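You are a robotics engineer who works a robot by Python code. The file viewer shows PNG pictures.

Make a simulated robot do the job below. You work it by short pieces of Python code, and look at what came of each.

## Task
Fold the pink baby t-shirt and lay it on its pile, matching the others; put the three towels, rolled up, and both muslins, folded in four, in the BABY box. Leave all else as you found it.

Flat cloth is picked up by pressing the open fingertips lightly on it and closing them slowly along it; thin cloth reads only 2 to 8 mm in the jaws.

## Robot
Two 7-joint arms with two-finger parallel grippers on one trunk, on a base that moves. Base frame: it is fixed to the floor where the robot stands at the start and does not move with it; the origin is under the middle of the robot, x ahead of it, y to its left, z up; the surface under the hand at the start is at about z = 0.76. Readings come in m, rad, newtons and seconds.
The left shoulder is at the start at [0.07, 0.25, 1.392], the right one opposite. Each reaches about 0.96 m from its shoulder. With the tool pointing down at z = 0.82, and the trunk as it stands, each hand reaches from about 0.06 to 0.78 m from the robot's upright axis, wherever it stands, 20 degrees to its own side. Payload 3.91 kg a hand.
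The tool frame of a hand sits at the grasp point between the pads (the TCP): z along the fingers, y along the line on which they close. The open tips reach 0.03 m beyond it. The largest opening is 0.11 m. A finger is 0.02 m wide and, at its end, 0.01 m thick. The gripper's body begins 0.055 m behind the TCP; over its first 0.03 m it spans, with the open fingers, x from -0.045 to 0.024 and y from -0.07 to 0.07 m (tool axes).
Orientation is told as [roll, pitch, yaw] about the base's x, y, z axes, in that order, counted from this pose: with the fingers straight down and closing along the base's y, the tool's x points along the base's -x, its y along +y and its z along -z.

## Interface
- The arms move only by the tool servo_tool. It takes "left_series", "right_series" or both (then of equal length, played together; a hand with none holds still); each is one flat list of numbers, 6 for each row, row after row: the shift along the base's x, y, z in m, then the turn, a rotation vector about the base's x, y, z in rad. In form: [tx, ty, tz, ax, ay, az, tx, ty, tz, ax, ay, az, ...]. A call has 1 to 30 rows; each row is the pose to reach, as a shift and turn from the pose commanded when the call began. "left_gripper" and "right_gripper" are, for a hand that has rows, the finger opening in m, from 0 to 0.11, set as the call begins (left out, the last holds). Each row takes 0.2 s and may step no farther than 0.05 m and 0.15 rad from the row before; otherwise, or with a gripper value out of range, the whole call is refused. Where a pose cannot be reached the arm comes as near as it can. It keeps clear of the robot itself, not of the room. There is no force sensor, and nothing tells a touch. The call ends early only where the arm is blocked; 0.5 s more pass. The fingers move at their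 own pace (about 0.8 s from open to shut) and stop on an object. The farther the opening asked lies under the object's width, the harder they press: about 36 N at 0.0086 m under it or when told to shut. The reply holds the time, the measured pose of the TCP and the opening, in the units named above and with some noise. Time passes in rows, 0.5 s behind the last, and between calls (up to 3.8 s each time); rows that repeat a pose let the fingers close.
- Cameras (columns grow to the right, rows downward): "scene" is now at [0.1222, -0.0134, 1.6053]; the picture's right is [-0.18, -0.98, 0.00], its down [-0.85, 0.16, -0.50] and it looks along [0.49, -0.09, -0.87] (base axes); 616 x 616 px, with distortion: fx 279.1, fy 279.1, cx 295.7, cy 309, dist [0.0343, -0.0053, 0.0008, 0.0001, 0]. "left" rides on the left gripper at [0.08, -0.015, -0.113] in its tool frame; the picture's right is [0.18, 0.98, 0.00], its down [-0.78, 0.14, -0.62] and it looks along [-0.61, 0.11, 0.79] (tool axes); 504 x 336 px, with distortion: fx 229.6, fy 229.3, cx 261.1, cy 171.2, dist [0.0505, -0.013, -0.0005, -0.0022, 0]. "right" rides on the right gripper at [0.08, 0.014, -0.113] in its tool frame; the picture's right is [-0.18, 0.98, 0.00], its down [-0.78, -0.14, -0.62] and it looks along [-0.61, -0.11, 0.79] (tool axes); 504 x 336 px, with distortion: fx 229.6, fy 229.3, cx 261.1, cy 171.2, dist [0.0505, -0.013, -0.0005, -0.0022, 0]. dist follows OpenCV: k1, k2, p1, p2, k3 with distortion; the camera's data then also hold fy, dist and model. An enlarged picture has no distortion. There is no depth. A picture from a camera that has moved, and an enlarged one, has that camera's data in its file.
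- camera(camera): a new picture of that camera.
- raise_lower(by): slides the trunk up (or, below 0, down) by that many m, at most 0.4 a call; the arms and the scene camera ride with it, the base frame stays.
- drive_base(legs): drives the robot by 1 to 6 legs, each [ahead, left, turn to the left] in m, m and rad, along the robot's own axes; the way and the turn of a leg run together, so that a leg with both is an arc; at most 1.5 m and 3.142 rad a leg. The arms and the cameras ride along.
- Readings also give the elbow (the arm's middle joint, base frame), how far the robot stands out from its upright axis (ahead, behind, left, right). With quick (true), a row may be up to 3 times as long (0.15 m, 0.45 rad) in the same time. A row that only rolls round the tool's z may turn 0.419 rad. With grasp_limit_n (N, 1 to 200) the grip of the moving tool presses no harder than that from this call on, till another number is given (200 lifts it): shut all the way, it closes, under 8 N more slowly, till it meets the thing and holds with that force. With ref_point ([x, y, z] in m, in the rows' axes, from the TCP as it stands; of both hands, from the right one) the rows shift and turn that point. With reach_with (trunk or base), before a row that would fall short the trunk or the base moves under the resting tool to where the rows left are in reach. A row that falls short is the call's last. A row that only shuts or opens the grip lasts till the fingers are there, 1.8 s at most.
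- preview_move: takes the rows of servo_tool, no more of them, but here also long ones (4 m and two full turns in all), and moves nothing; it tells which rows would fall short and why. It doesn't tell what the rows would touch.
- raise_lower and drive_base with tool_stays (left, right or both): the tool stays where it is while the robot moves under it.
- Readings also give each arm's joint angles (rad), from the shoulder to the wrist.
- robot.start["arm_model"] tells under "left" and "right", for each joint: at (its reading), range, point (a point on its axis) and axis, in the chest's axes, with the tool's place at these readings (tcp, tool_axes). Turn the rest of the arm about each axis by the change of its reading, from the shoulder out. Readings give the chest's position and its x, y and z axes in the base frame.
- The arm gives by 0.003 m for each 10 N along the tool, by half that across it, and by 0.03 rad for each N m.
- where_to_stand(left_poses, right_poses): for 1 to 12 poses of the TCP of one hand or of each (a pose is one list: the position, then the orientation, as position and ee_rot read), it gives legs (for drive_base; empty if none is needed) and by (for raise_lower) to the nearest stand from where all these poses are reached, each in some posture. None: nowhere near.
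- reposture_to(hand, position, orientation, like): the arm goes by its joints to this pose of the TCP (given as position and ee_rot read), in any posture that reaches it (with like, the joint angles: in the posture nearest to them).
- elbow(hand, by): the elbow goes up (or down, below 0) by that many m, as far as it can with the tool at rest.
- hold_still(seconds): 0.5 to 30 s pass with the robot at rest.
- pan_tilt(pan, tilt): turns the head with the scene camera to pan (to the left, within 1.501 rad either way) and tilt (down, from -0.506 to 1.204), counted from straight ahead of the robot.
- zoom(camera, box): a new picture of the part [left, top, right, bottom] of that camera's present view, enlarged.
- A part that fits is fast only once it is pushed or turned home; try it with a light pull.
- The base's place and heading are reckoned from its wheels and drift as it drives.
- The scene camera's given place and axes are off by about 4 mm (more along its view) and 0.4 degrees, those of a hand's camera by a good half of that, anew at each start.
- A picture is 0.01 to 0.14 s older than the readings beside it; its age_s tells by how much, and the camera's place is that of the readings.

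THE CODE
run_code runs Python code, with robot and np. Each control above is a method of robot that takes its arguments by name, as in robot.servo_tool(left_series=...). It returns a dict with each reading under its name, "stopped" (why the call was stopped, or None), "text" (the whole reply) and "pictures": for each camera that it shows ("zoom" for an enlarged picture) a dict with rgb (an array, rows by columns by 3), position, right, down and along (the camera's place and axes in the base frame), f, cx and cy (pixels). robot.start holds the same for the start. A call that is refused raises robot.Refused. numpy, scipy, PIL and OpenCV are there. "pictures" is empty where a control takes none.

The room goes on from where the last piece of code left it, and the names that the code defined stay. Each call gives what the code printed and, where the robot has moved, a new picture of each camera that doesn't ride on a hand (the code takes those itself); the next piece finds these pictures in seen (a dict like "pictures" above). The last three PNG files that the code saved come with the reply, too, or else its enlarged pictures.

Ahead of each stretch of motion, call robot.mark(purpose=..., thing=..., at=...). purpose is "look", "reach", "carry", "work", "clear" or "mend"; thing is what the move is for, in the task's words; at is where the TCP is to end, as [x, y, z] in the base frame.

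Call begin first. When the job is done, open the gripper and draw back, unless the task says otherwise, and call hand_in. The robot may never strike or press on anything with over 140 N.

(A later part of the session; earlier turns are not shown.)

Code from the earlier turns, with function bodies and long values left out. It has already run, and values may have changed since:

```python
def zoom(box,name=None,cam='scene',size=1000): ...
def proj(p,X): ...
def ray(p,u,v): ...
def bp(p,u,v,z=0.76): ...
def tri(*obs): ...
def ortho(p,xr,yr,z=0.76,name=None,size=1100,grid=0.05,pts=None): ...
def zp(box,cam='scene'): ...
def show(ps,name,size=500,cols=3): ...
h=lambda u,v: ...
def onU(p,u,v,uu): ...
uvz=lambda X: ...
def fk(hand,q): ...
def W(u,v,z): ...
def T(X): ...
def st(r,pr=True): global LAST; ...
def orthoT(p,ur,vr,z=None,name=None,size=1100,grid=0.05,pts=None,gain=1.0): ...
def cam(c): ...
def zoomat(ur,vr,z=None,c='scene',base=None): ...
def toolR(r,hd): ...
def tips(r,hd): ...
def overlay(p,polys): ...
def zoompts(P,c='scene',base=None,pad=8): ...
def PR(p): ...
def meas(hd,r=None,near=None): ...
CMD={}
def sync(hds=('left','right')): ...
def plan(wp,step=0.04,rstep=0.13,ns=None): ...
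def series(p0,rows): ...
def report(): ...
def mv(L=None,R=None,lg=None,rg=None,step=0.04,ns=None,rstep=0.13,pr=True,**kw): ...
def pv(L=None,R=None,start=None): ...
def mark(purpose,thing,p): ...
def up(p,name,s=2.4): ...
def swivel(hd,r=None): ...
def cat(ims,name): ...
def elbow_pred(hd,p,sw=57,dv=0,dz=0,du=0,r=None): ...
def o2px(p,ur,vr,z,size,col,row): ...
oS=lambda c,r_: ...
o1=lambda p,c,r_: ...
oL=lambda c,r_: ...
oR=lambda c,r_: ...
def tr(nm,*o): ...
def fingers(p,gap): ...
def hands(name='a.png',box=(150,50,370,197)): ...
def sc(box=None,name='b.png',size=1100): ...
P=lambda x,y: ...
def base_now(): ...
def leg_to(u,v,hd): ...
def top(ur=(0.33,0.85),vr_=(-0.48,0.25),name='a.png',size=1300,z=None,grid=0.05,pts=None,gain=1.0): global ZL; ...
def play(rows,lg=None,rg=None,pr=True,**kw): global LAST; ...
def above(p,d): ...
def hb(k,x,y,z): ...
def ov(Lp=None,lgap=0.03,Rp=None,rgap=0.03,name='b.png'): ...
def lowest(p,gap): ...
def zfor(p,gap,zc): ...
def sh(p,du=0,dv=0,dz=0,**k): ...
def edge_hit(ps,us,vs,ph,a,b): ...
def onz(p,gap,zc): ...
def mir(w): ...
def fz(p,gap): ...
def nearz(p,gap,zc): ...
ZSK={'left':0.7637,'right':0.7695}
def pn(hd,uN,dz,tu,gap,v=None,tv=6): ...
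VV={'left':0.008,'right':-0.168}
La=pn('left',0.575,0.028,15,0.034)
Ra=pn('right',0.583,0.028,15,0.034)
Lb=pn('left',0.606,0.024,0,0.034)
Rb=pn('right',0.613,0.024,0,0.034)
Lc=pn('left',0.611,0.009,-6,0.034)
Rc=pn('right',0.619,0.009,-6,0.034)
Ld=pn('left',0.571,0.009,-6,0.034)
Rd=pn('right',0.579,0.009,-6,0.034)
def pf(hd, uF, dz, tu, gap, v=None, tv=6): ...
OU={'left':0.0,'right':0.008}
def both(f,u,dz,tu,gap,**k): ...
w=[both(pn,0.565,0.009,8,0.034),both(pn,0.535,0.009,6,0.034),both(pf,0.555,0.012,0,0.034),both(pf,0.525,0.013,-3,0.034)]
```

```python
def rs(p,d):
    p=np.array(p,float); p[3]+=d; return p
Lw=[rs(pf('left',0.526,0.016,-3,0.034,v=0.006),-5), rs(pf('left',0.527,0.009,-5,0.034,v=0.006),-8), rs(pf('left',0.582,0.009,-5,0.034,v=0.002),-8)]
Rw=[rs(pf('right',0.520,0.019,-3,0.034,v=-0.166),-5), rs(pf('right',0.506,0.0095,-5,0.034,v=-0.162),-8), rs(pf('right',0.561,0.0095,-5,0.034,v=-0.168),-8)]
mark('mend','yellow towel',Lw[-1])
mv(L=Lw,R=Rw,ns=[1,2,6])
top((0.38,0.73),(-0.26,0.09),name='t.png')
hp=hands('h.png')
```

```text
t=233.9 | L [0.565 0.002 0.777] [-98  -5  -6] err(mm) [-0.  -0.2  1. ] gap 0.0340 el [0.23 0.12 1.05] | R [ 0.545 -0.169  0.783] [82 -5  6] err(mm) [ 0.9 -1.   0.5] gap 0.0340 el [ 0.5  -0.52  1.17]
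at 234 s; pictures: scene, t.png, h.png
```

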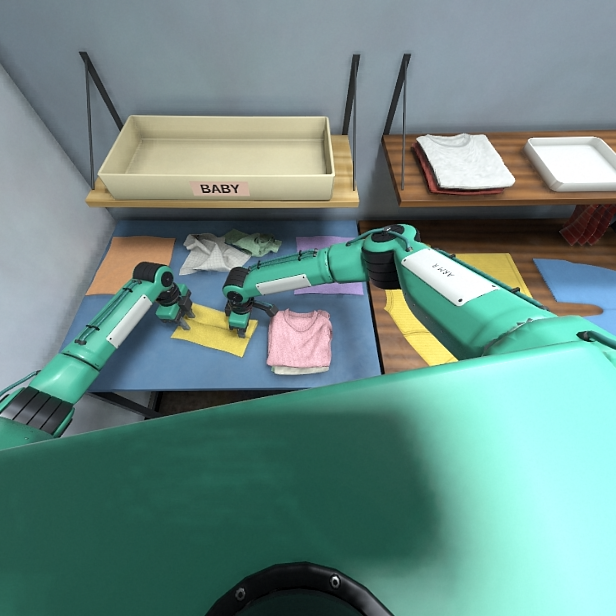

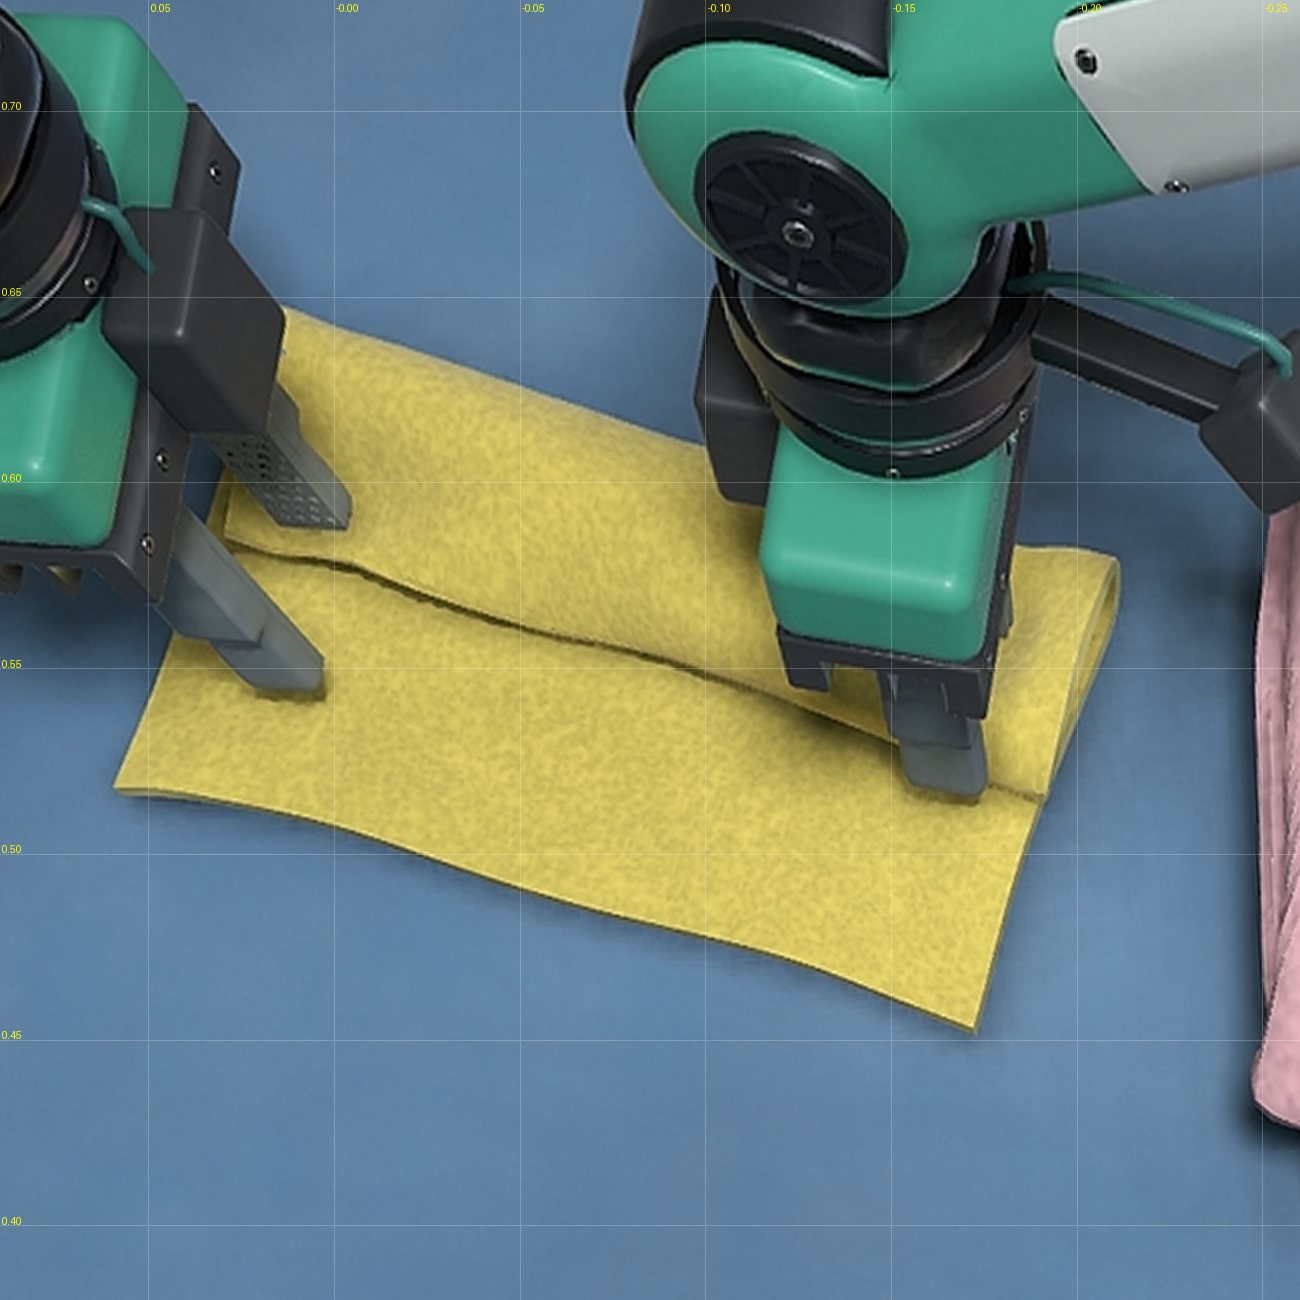

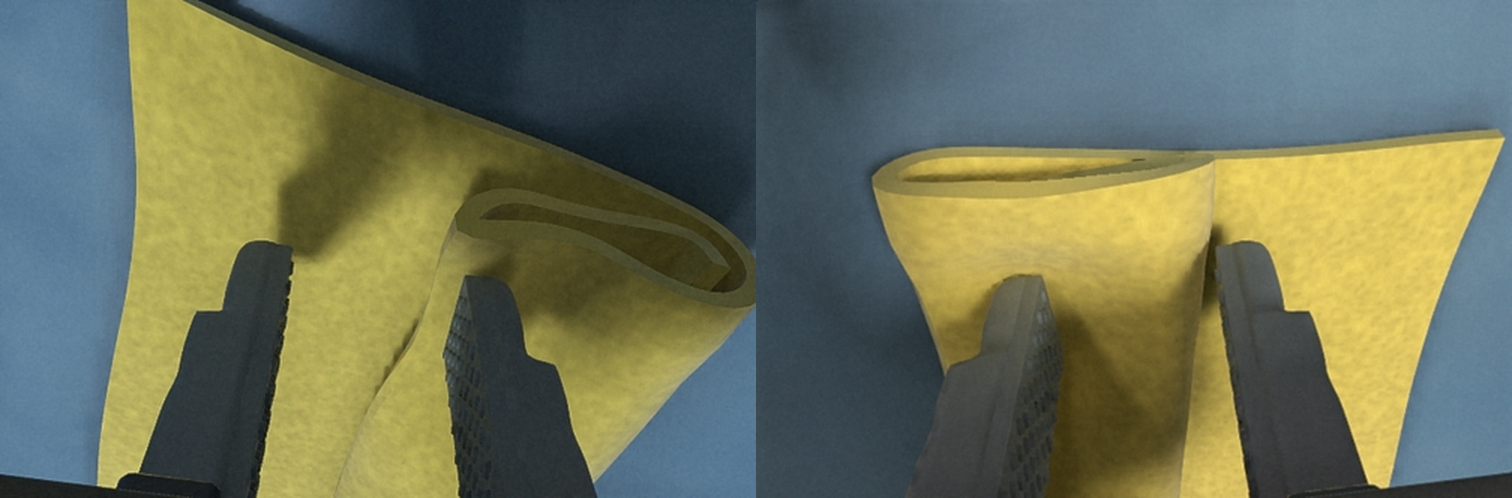

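```python
La=rs(pn('left',0.560,0.024,-4,0.034,v=0.0),-12); Ra=rs(pn('right',0.535,0.024,-4,0.034,v=-0.167),-12)
mv(L=[La],R=[Ra],ns=[1],pr=False)
Lb=rs(pn('left',0.566,0.02,-3,0.082,v=-0.004),-15); Rb=rs(pn('right',0.522,0.02,-3,0.082,v=-0.172),-15)
Lc=rs(pn('left',0.565,0.0,-3,0.082,v=-0.004),-15); Rc=rs(pn('right',0.521,0.0005,-3,0.082,v=-0.172),-15)
mv(L=[Lb,Lc],R=[Rb,Rc],lg=0.082,rg=0.082,ns=[2,2])
top((0.38,0.73),(-0.26,0.09),name='t.png')
hp=hands('h.png')
```

```text
t=235.9 | L [ 0.606 -0.004  0.767] [-105   -3   -6] err(mm) [-0.4 -0.5  2.5] gap 0.0821 el [0.26 0.1  1.06] | R [ 0.562 -0.173  0.773] [75 -3  6] err(mm) [ 0.5 -0.9  2.4] gap 0.0814 el [ 0.5  -0.52  1.16]
at 236 s; pictures: scene, t.png, h.png
```

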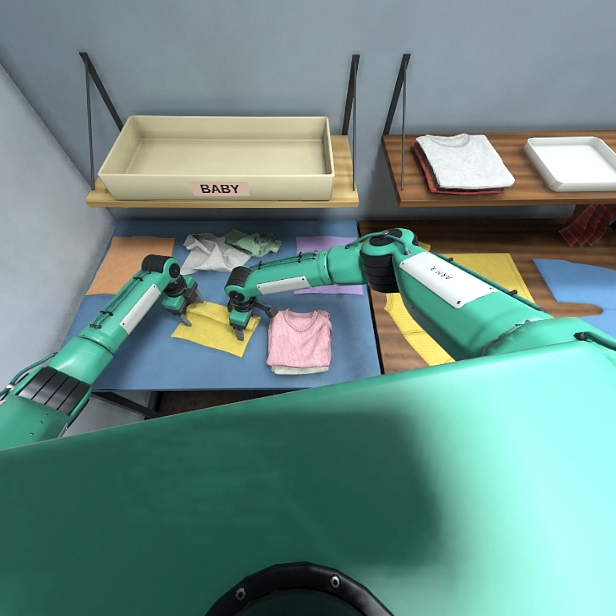

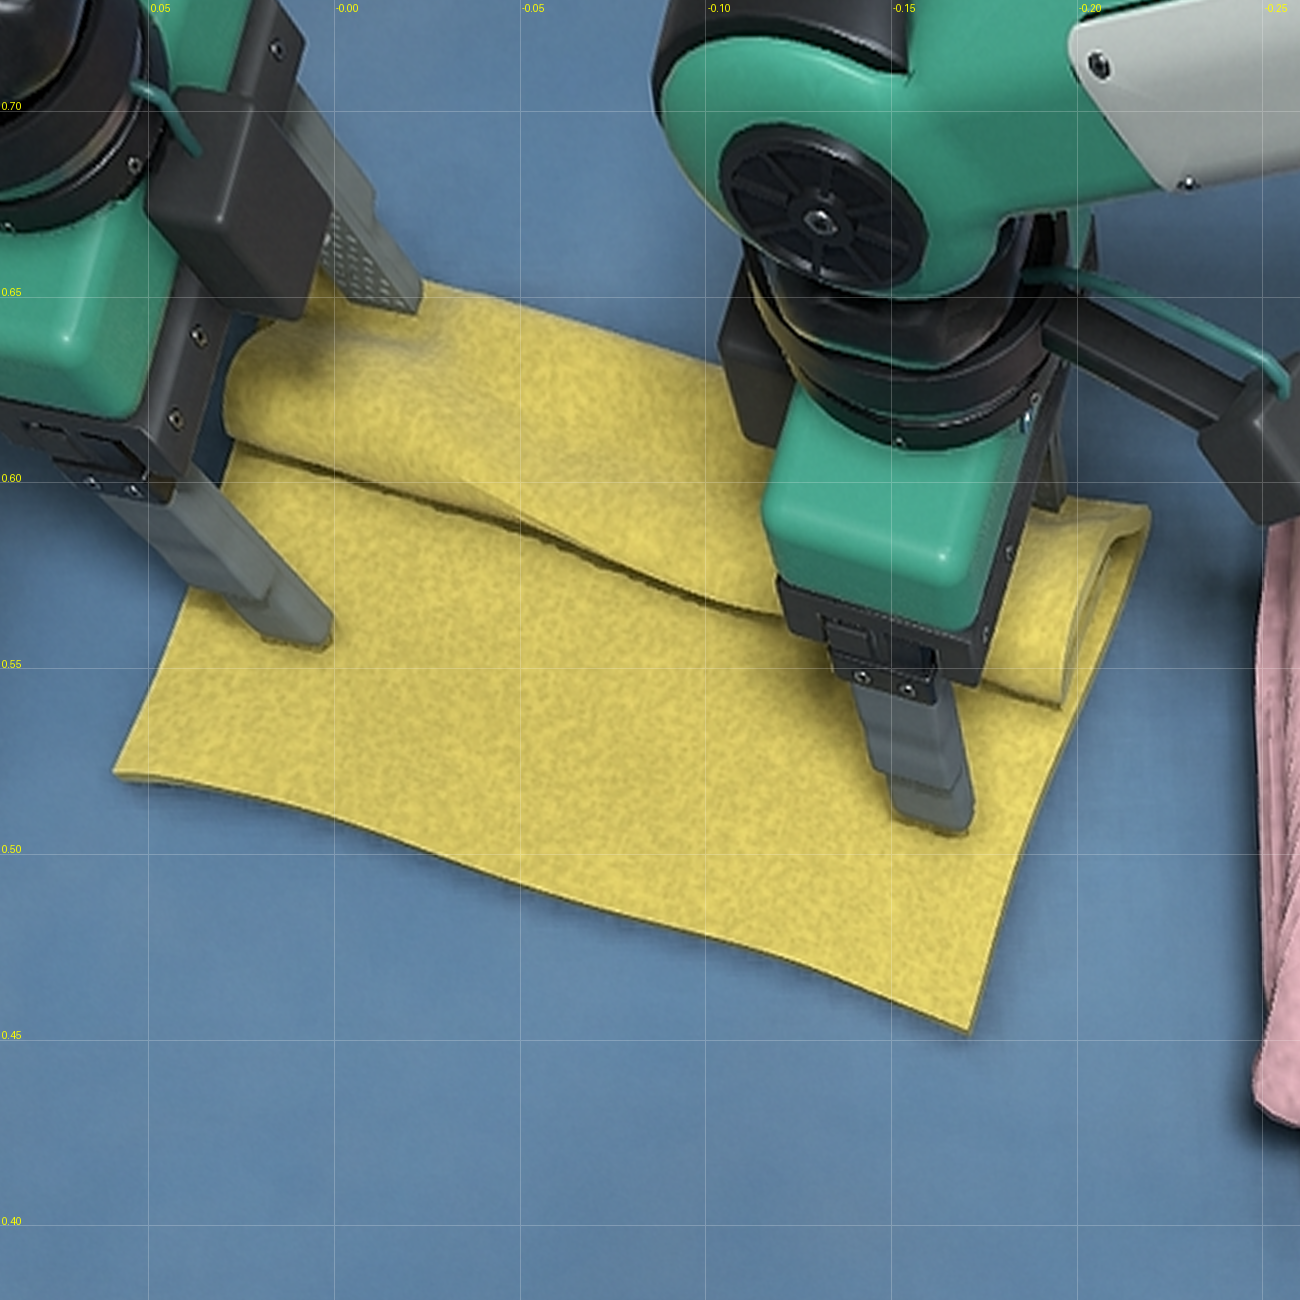

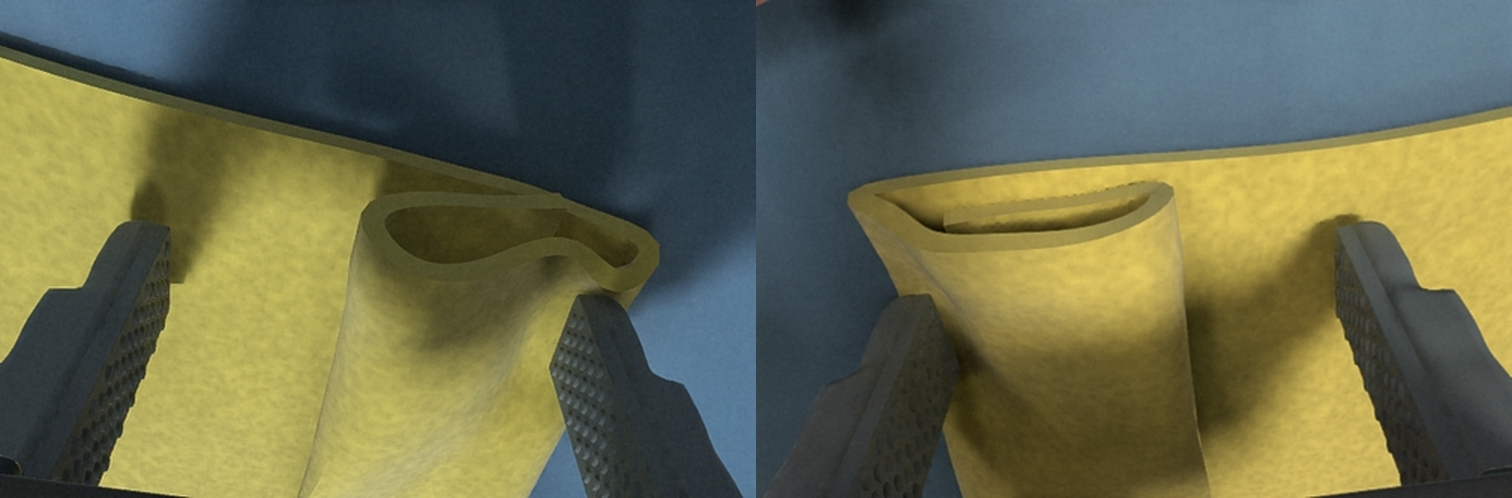

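```python
La=rs(pn('left',0.575,0.022,-3,0.082,v=-0.006),-16); Ra=rs(pn('right',0.529,0.022,-3,0.082,v=-0.174),-16)
Lb=rs(pn('left',0.592,0.022,-3,0.082,v=-0.011),-17); Rb=rs(pn('right',0.545,0.022,-3,0.082,v=-0.178),-17)
mv(L=[La,Lb],R=[Ra,Rb],ns=[2,1])
top((0.38,0.73),(-0.26,0.09),name='t.png')
hp=hands('h.png')
```

```text
t=237.0 | L [ 0.632 -0.011  0.788] [-107   -3   -6] err(mm) [-1.  -0.3  1.3] gap 0.0825 el [0.28 0.09 1.07] | R [ 0.587 -0.179  0.793] [73 -3  6] err(mm) [ 0.7 -0.8  0.8] gap 0.0814 el [ 0.51 -0.52  1.18]
at 237 s; pictures: scene, t.png, h.png
```

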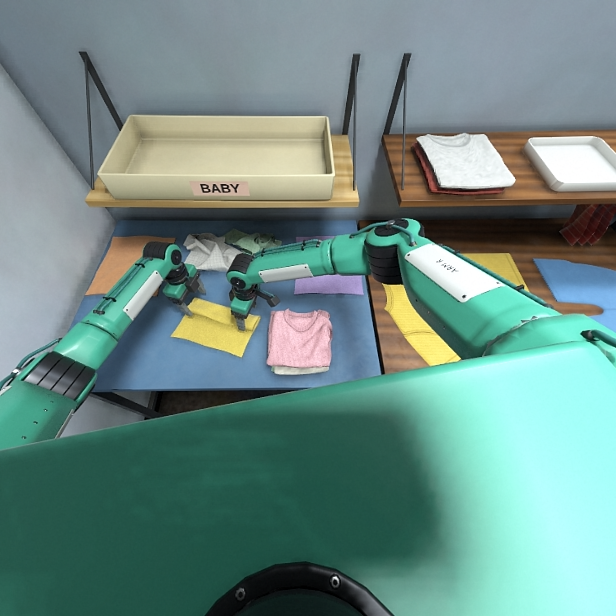

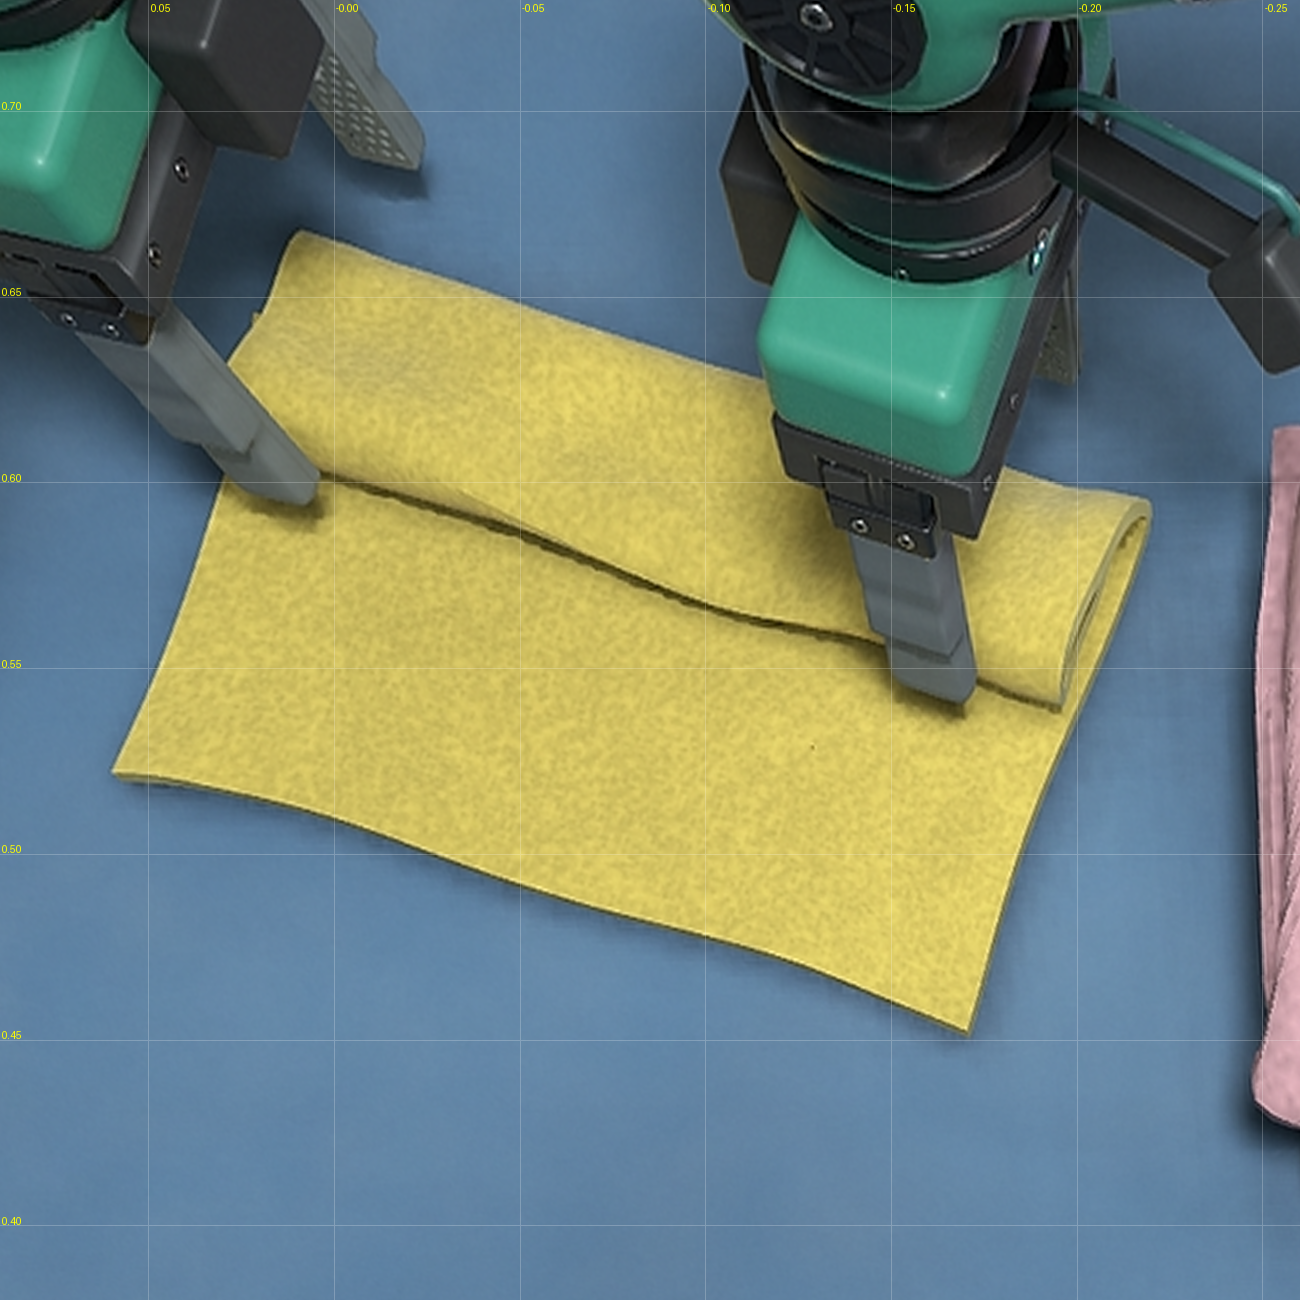

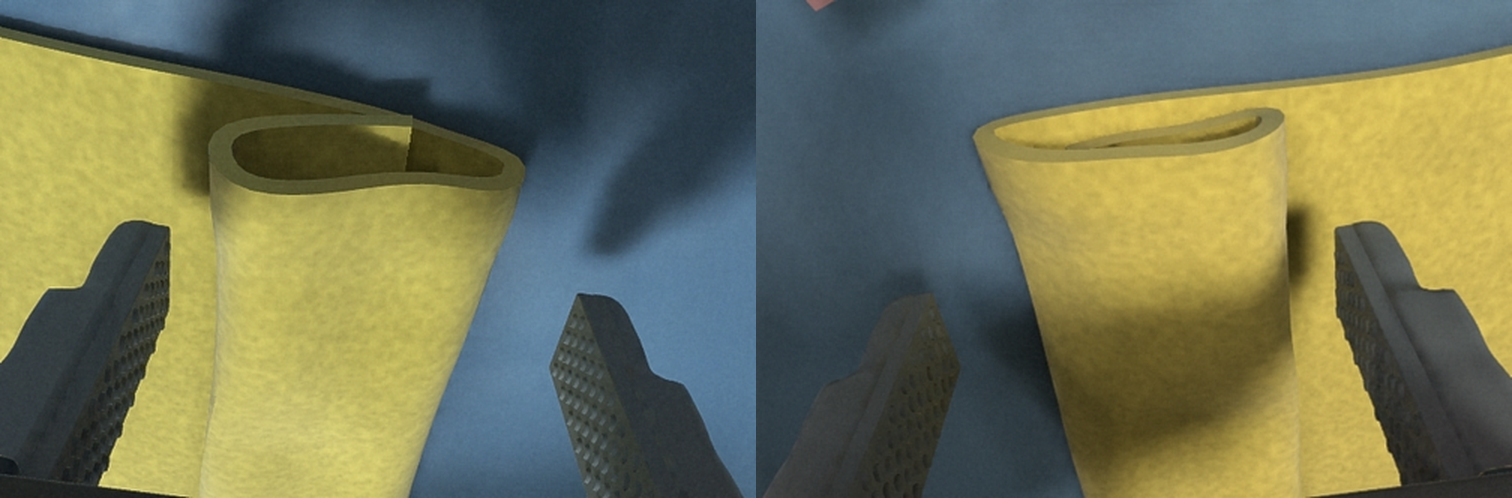

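```python
Lc=rs(pn('left',0.591,0.0005,-3,0.082,v=-0.011),-17); Rc=rs(pn('right',0.545,0.001,-3,0.082,v=-0.177),-17)
mark('work','yellow towel',Lc)
mv(L=[Lc],R=[Rc],ns=[2],pr=False)
Ld=rs(pn('left',0.619,0.0005,-3,0.03,v=-0.011),-17); Rd=rs(pn('right',0.573,0.001,-3,0.03,v=-0.177),-17)
mv(L=[Ld],R=[Rd],lg=0.03,rg=0.03,ns=[4],grasp_limit_n=10)
top((0.38,0.73),(-0.26,0.09),name='t.png')
hp=hands('h.png')
```

```text
t=242.9 | L [ 0.634 -0.011  0.768] [-107   -3   -6] err(mm) [-0.4 -0.5  1.2] gap 0.0300 el [0.29 0.08 1.07] | R [ 0.589 -0.178  0.773] [73 -3  6] err(mm) [ 1.5 -1.1  0. ] gap 0.0303 el [ 0.5  -0.51  1.17]
at 243 s; pictures: scene, t.png, h.png
```

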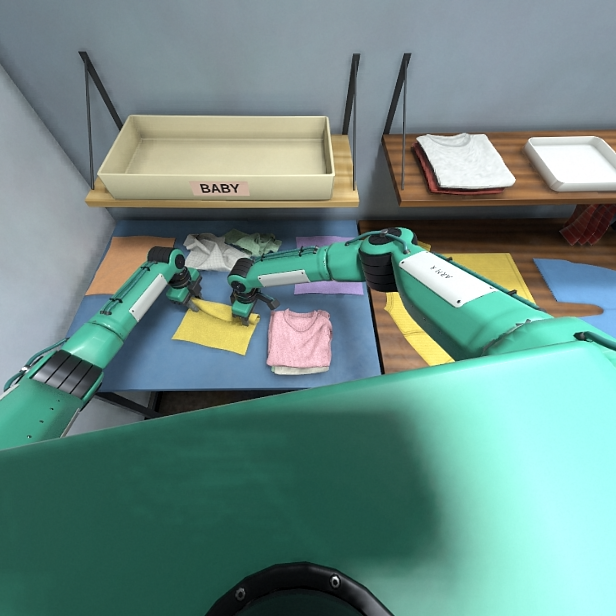

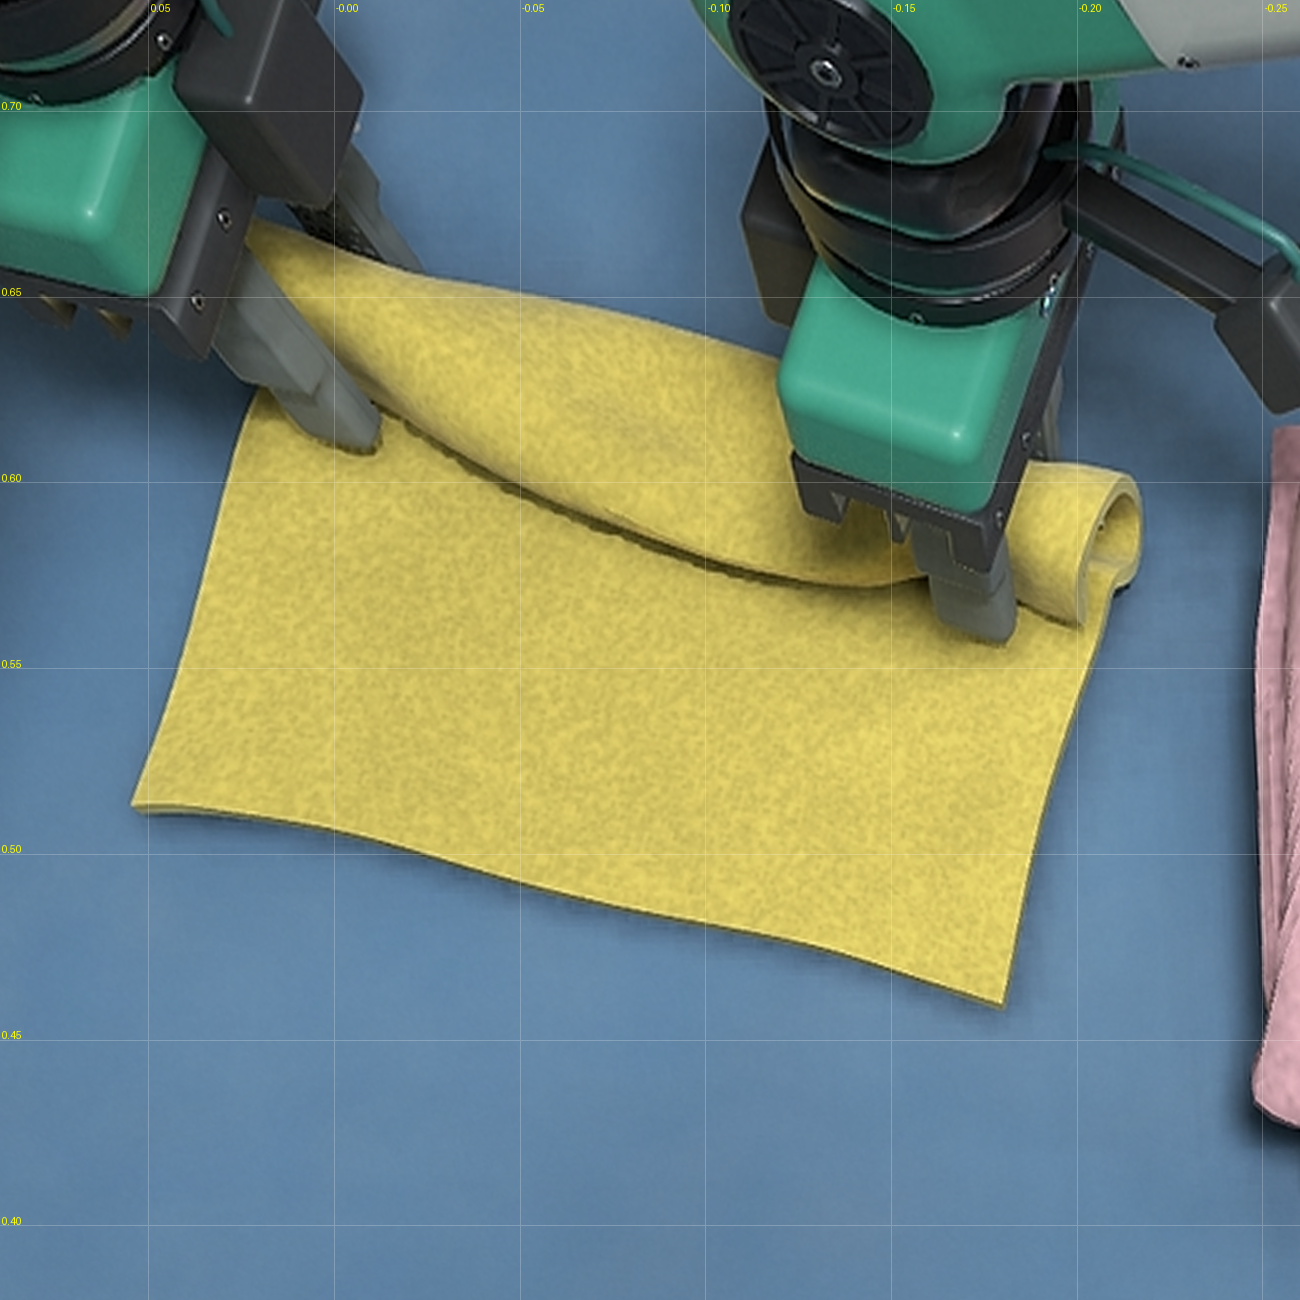

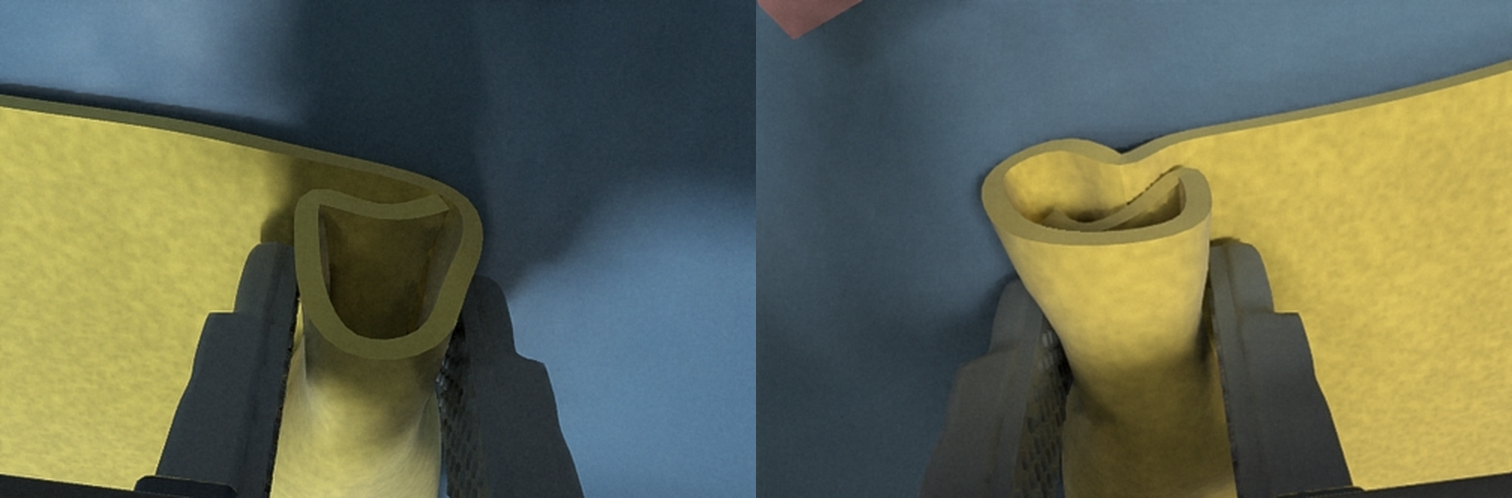

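```python
def ang_pose(hd,c,z,rot,tu=0,tv=6):
    s=-1 if hd=='left' else 1
    return np.array([c[0],c[1],z,90*s+rot,tu,tv*s],float)
La=sh(CMD['left'],dz=0.04,du=-0.012); Ra=sh(CMD['right'],dz=0.04,du=-0.012)
Lb=ang_pose('left',(0.553,0.02),0.80,-13); Rb=ang_pose('right',(0.52,-0.165),0.805,-13)
mark('mend','yellow towel',Lb)
mv(L=[CMD['left'].copy(),La,Lb],R=[CMD['right'].copy(),Ra,Rb],lg=0.06,rg=0.06,ns=[1,2,3],grasp_limit_n=25)
top((0.38,0.73),(-0.26,0.09),name='t.png')
hp=hands('h.png',box=(90,20,430,247))
```

```text
t=245.1 | L [0.552 0.02  0.801] [-103    0   -6] err(mm) [-0.5 -0.1  1.3] gap 0.0599 el [0.2  0.15 1.06] | R [ 0.521 -0.165  0.805] [77  0  6] err(mm) [ 1.  -0.4  0.2] gap 0.0596 el [ 0.51 -0.52  1.19]
at 245 s; pictures: scene, t.png, h.png
```

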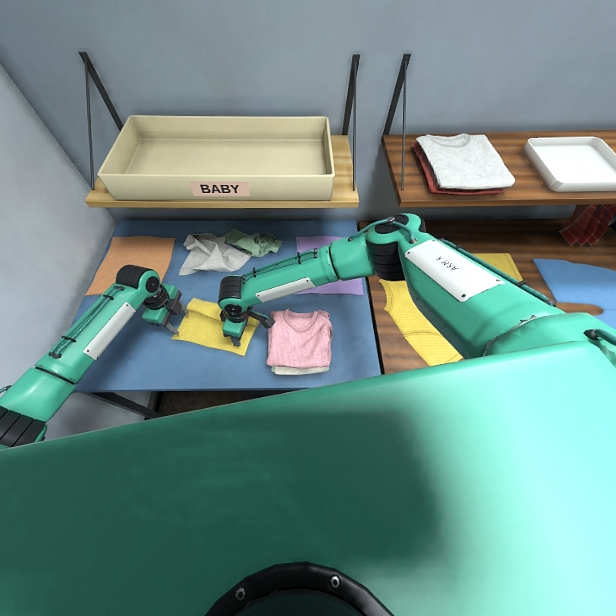

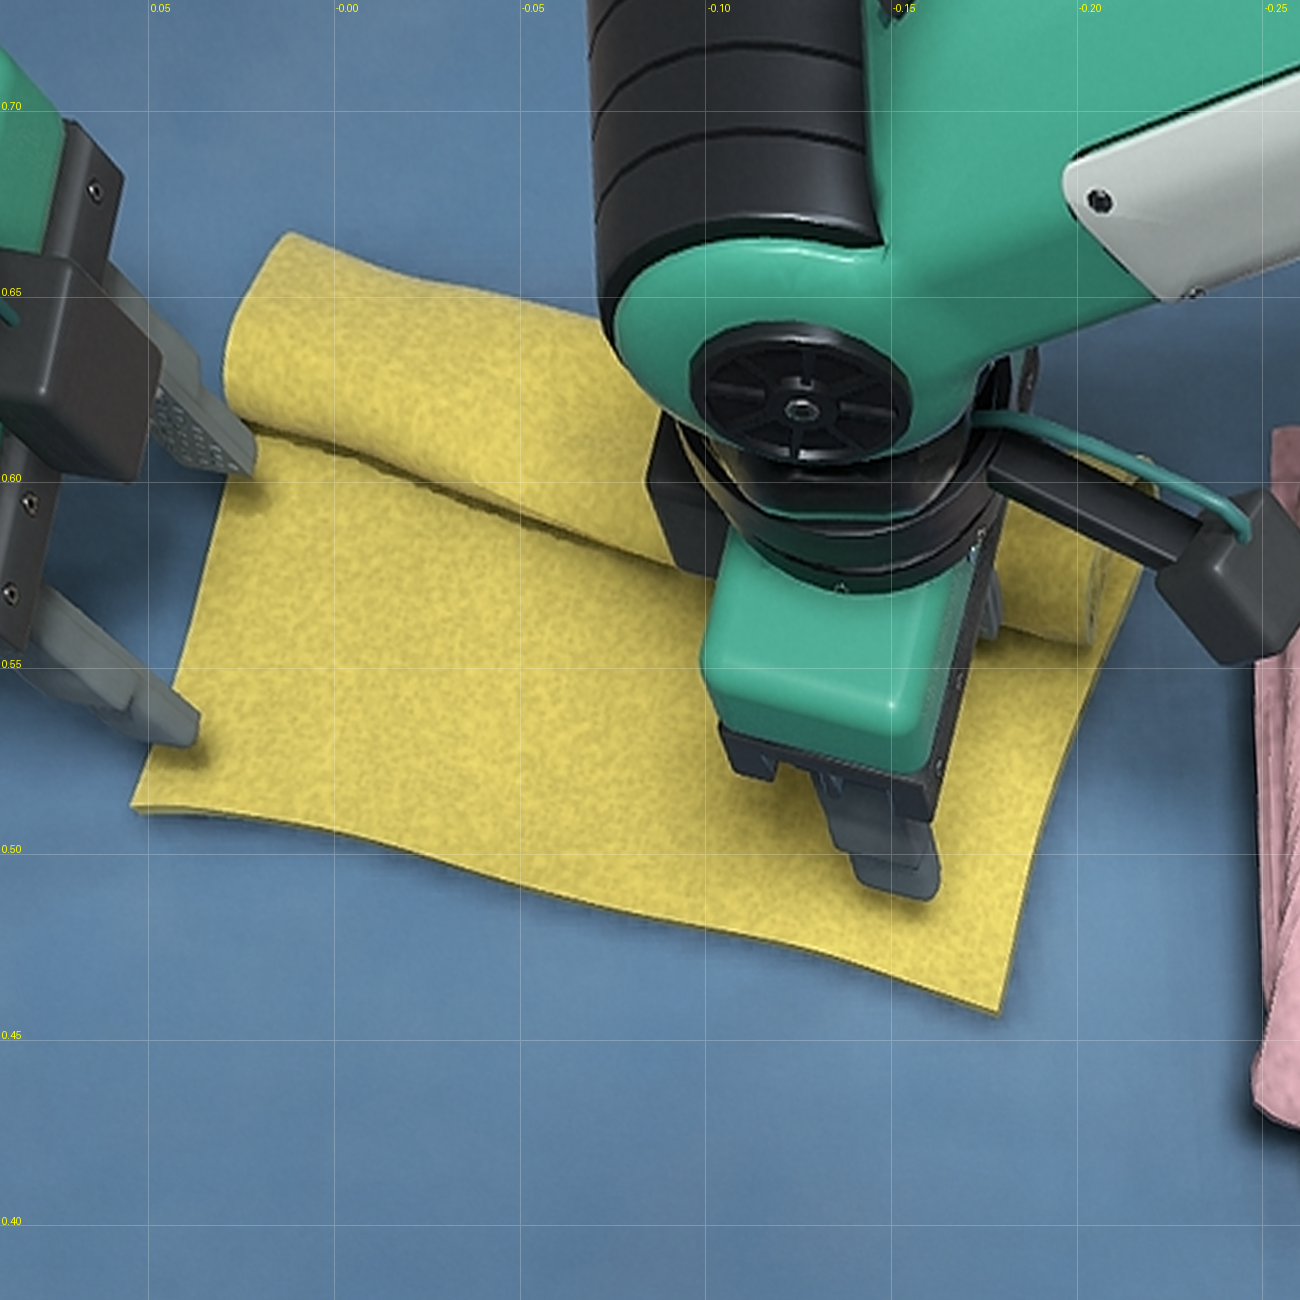

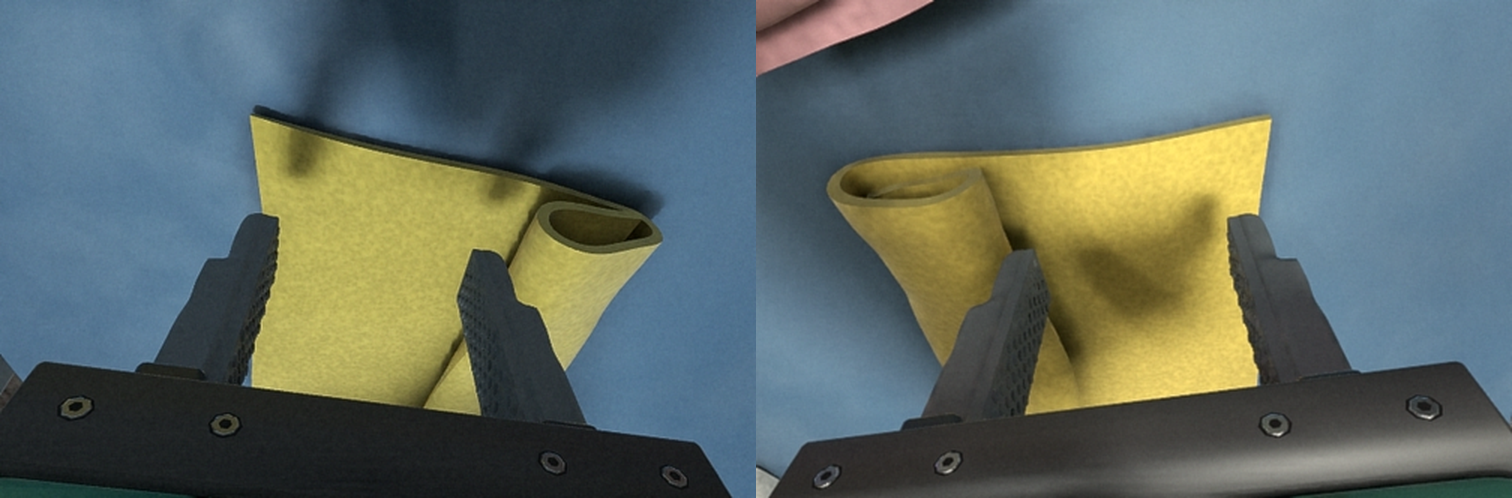

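```python
print('L crease',hb(0,661,238,0.766),'near',hb(0,538,215,0.768),'tail corner',hb(0,250,115,0.759))
print('R crease',hb(1,828,190,0.769),'near',hb(1,984,175,0.769),'tail corner',hb(1,1271,118,0.763))
print('L crease at grip',hb(0,600,312,0.766),' R',hb(1,880,255,0.769))
FR={'rot':-15.0}
def lp(hd,O,a,dz,tilt,gap,by='near',b=0.0,tv=6):
    # pose in the roll's frame: O=(u,v) origin; a along the rolling direction (away from me); the named finger's inner corner at a, its lowest corner dz above skim height
    s=-1 if hd=='left' else 1
    r=np.radians(FR['rot']); ea=np.array([np.cos(r),np.sin(r)]); eb=np.array([-np.sin(r),np.cos(r)])
    ac=a+(1 if by=='near' else -1 if by=='far' else 0)*gap/2*np.cos(np.radians(tilt))
    c=np.array(O)+ac*ea+b*eb
    t=tilt*ea+tv*s*eb
    p=np.array([c[0],c[1],0.78,90*s+FR['rot'],t[0],t[1]],float)
    F=np.array(fingers(p,gap)); aa=[np.mean([np.dot(T(x)[:2],ea) for x in f]) for f in F]
    f=F[int(np.argmax(aa))] if by=='far' else F[int(np.argmin(aa))] if by=='near' else F.reshape(-1,3)
    p[2]+=ZSK[hd]+dz-f[:,2].min()
    return p
def fh(hd,p,gap):
    r=np.radians(FR['rot']); ea=np.array([np.cos(r),np.sin(r)])
    F=np.array(fingers(p,gap)); aa=[np.mean([np.dot(T(x)[:2],ea) for x in f]) for f in F]
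    return [round(float(F[i][:,2].min()-ZSK[hd]),4) for i in np.argsort(aa)]
p=lp('left',(0.655,-0.012),-0.024,0.006,-20,0.034); print(p,fh('left',p,0.034))
```

```text
L crease [6.61867068e-01 4.96160298e-05 7.66000000e-01] near [0.61170954 0.0141346  0.768     ] tail corner [0.5116719  0.05226306 0.759     ]
R crease [ 0.616762   -0.21393749  0.769     ] near [ 0.56385171 -0.19657611  0.769     ] tail corner [ 0.46591164 -0.17252193  0.763     ]
L crease at grip [ 0.6479733  -0.03788299  0.766     ]  R [ 0.61971392 -0.18480975  0.769     ]
[ 6.47248227e-01 -9.92291881e-03  7.64920537e-01 -1.05000000e+02
 -2.08714308e+01 -6.19174056e-01] [0.006, -0.009]
at 245 s; pictures: none, as the robot has not moved
```

```python
OL=(0.654,-0.024); OR=(0.620,-0.190)
def two(a,dz,tilt,gap,by='near',bl=0.0,br=0.0,daR=0.0):
    return lp('left',OL,a,dz,tilt,gap,by,bl), lp('right',OR,a+daR,dz,tilt,gap,by,br)
def mv2(w,**k): return mv(L=[a for a,b in w],R=[b for a,b in w],**k)
def pv2(w): return pv(L=[a for a,b in w],R=[b for a,b in w])
w=[two(-0.035,0.045,-12,0.034),two(-0.021,0.028,-17,0.034),two(-0.021,0.008,-17,0.034)]
print(fh('left',w[-1][0],0.034)); t=pv2(w); print(t[:600])
if t.count('every')==2:
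    mark('reach','yellow towel',w[-1][0])
    mv2(w,lg=0.034,rg=0.034,ns=[3,1,2])
    hp=hands('h.png')
```

```text
[0.008, -0.0048]
every row is in reach
every row is in reach
at 245 s; pictures: scene
```

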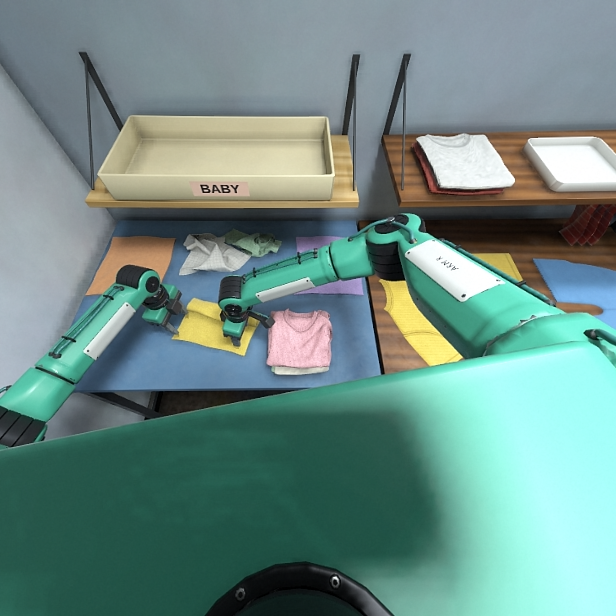

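```python
mark('reach','yellow towel',w[-1][0])
mv2(w,lg=0.034,rg=0.034,ns=[3,1,2])
hp=hands('h.png')
```

```text
t=247.7 | L [ 0.649 -0.023  0.769] [-105  -18   -1] err(mm) [-0.  -0.4  1. ] gap 0.0337 el [ 0.37 -0.    1.12] | R [ 0.616 -0.189  0.774] [ 75 -15  10] err(mm) [ 0.9 -0.4  0.9] gap 0.0344 el [ 0.49 -0.51  1.15]
at 248 s; pictures: scene, h.png
```

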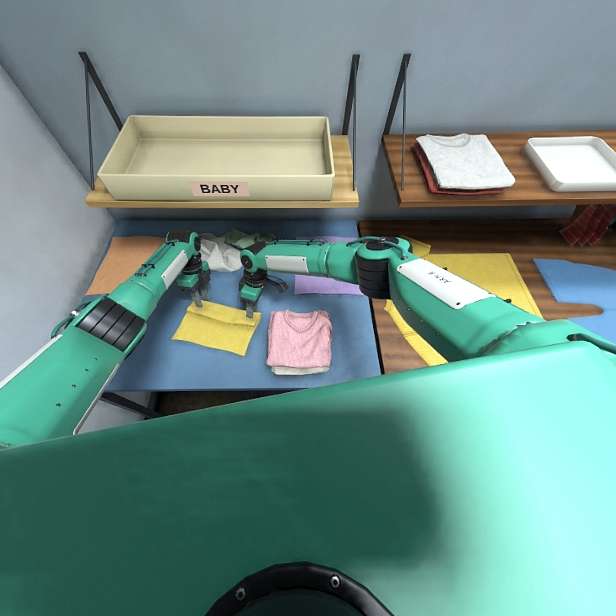

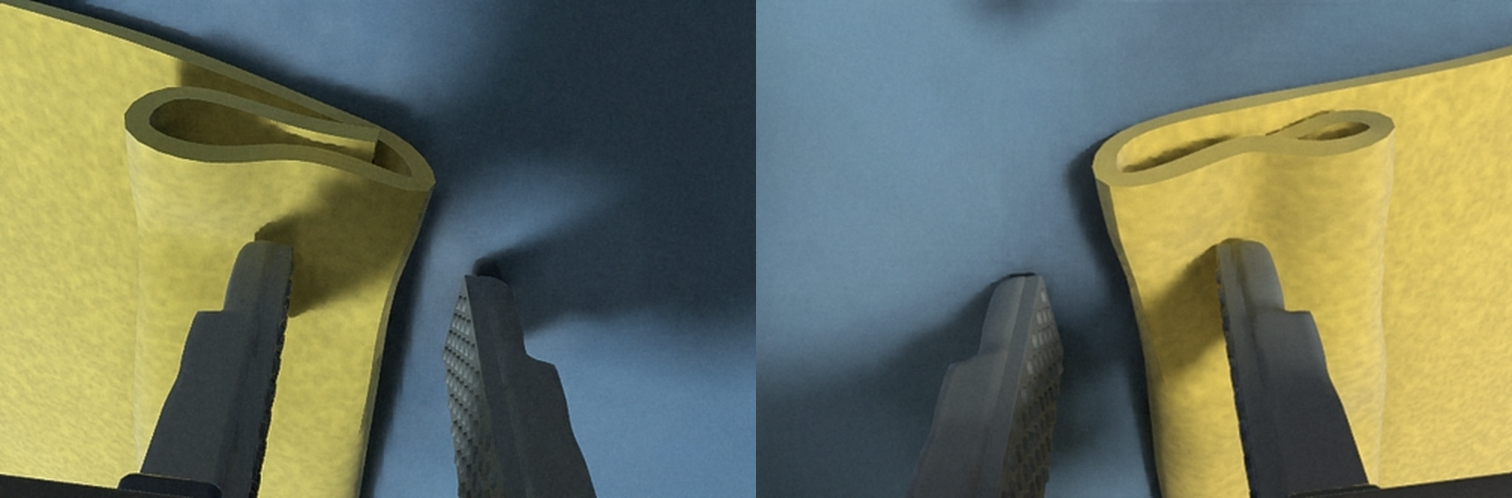

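```python
w=[two(-0.022,0.0055,-19,0.013)]
print(fh('left',w[-1][0],0.013))
mark('work','yellow towel',w[-1][0])
mv2(w,lg=0.0,rg=0.0,ns=[7],grasp_limit_n=7)
top((0.38,0.73),(-0.26,0.09),name='t.png')
hp=hands('h.png')
```

```text
[0.0055, -0.002]
t=250.7 | L [ 0.638 -0.02   0.769] [-105  -20   -1] err(mm) [-0.7 -0.3  0.9] gap 0.0052 el [0.36 0.   1.11] | R [ 0.606 -0.187  0.775] [ 75 -17  11] err(mm) [ 1.4 -0.7  0.7] gap 0.0044 el [ 0.49 -0.51  1.15]
at 251 s; pictures: scene, t.png, h.png
```

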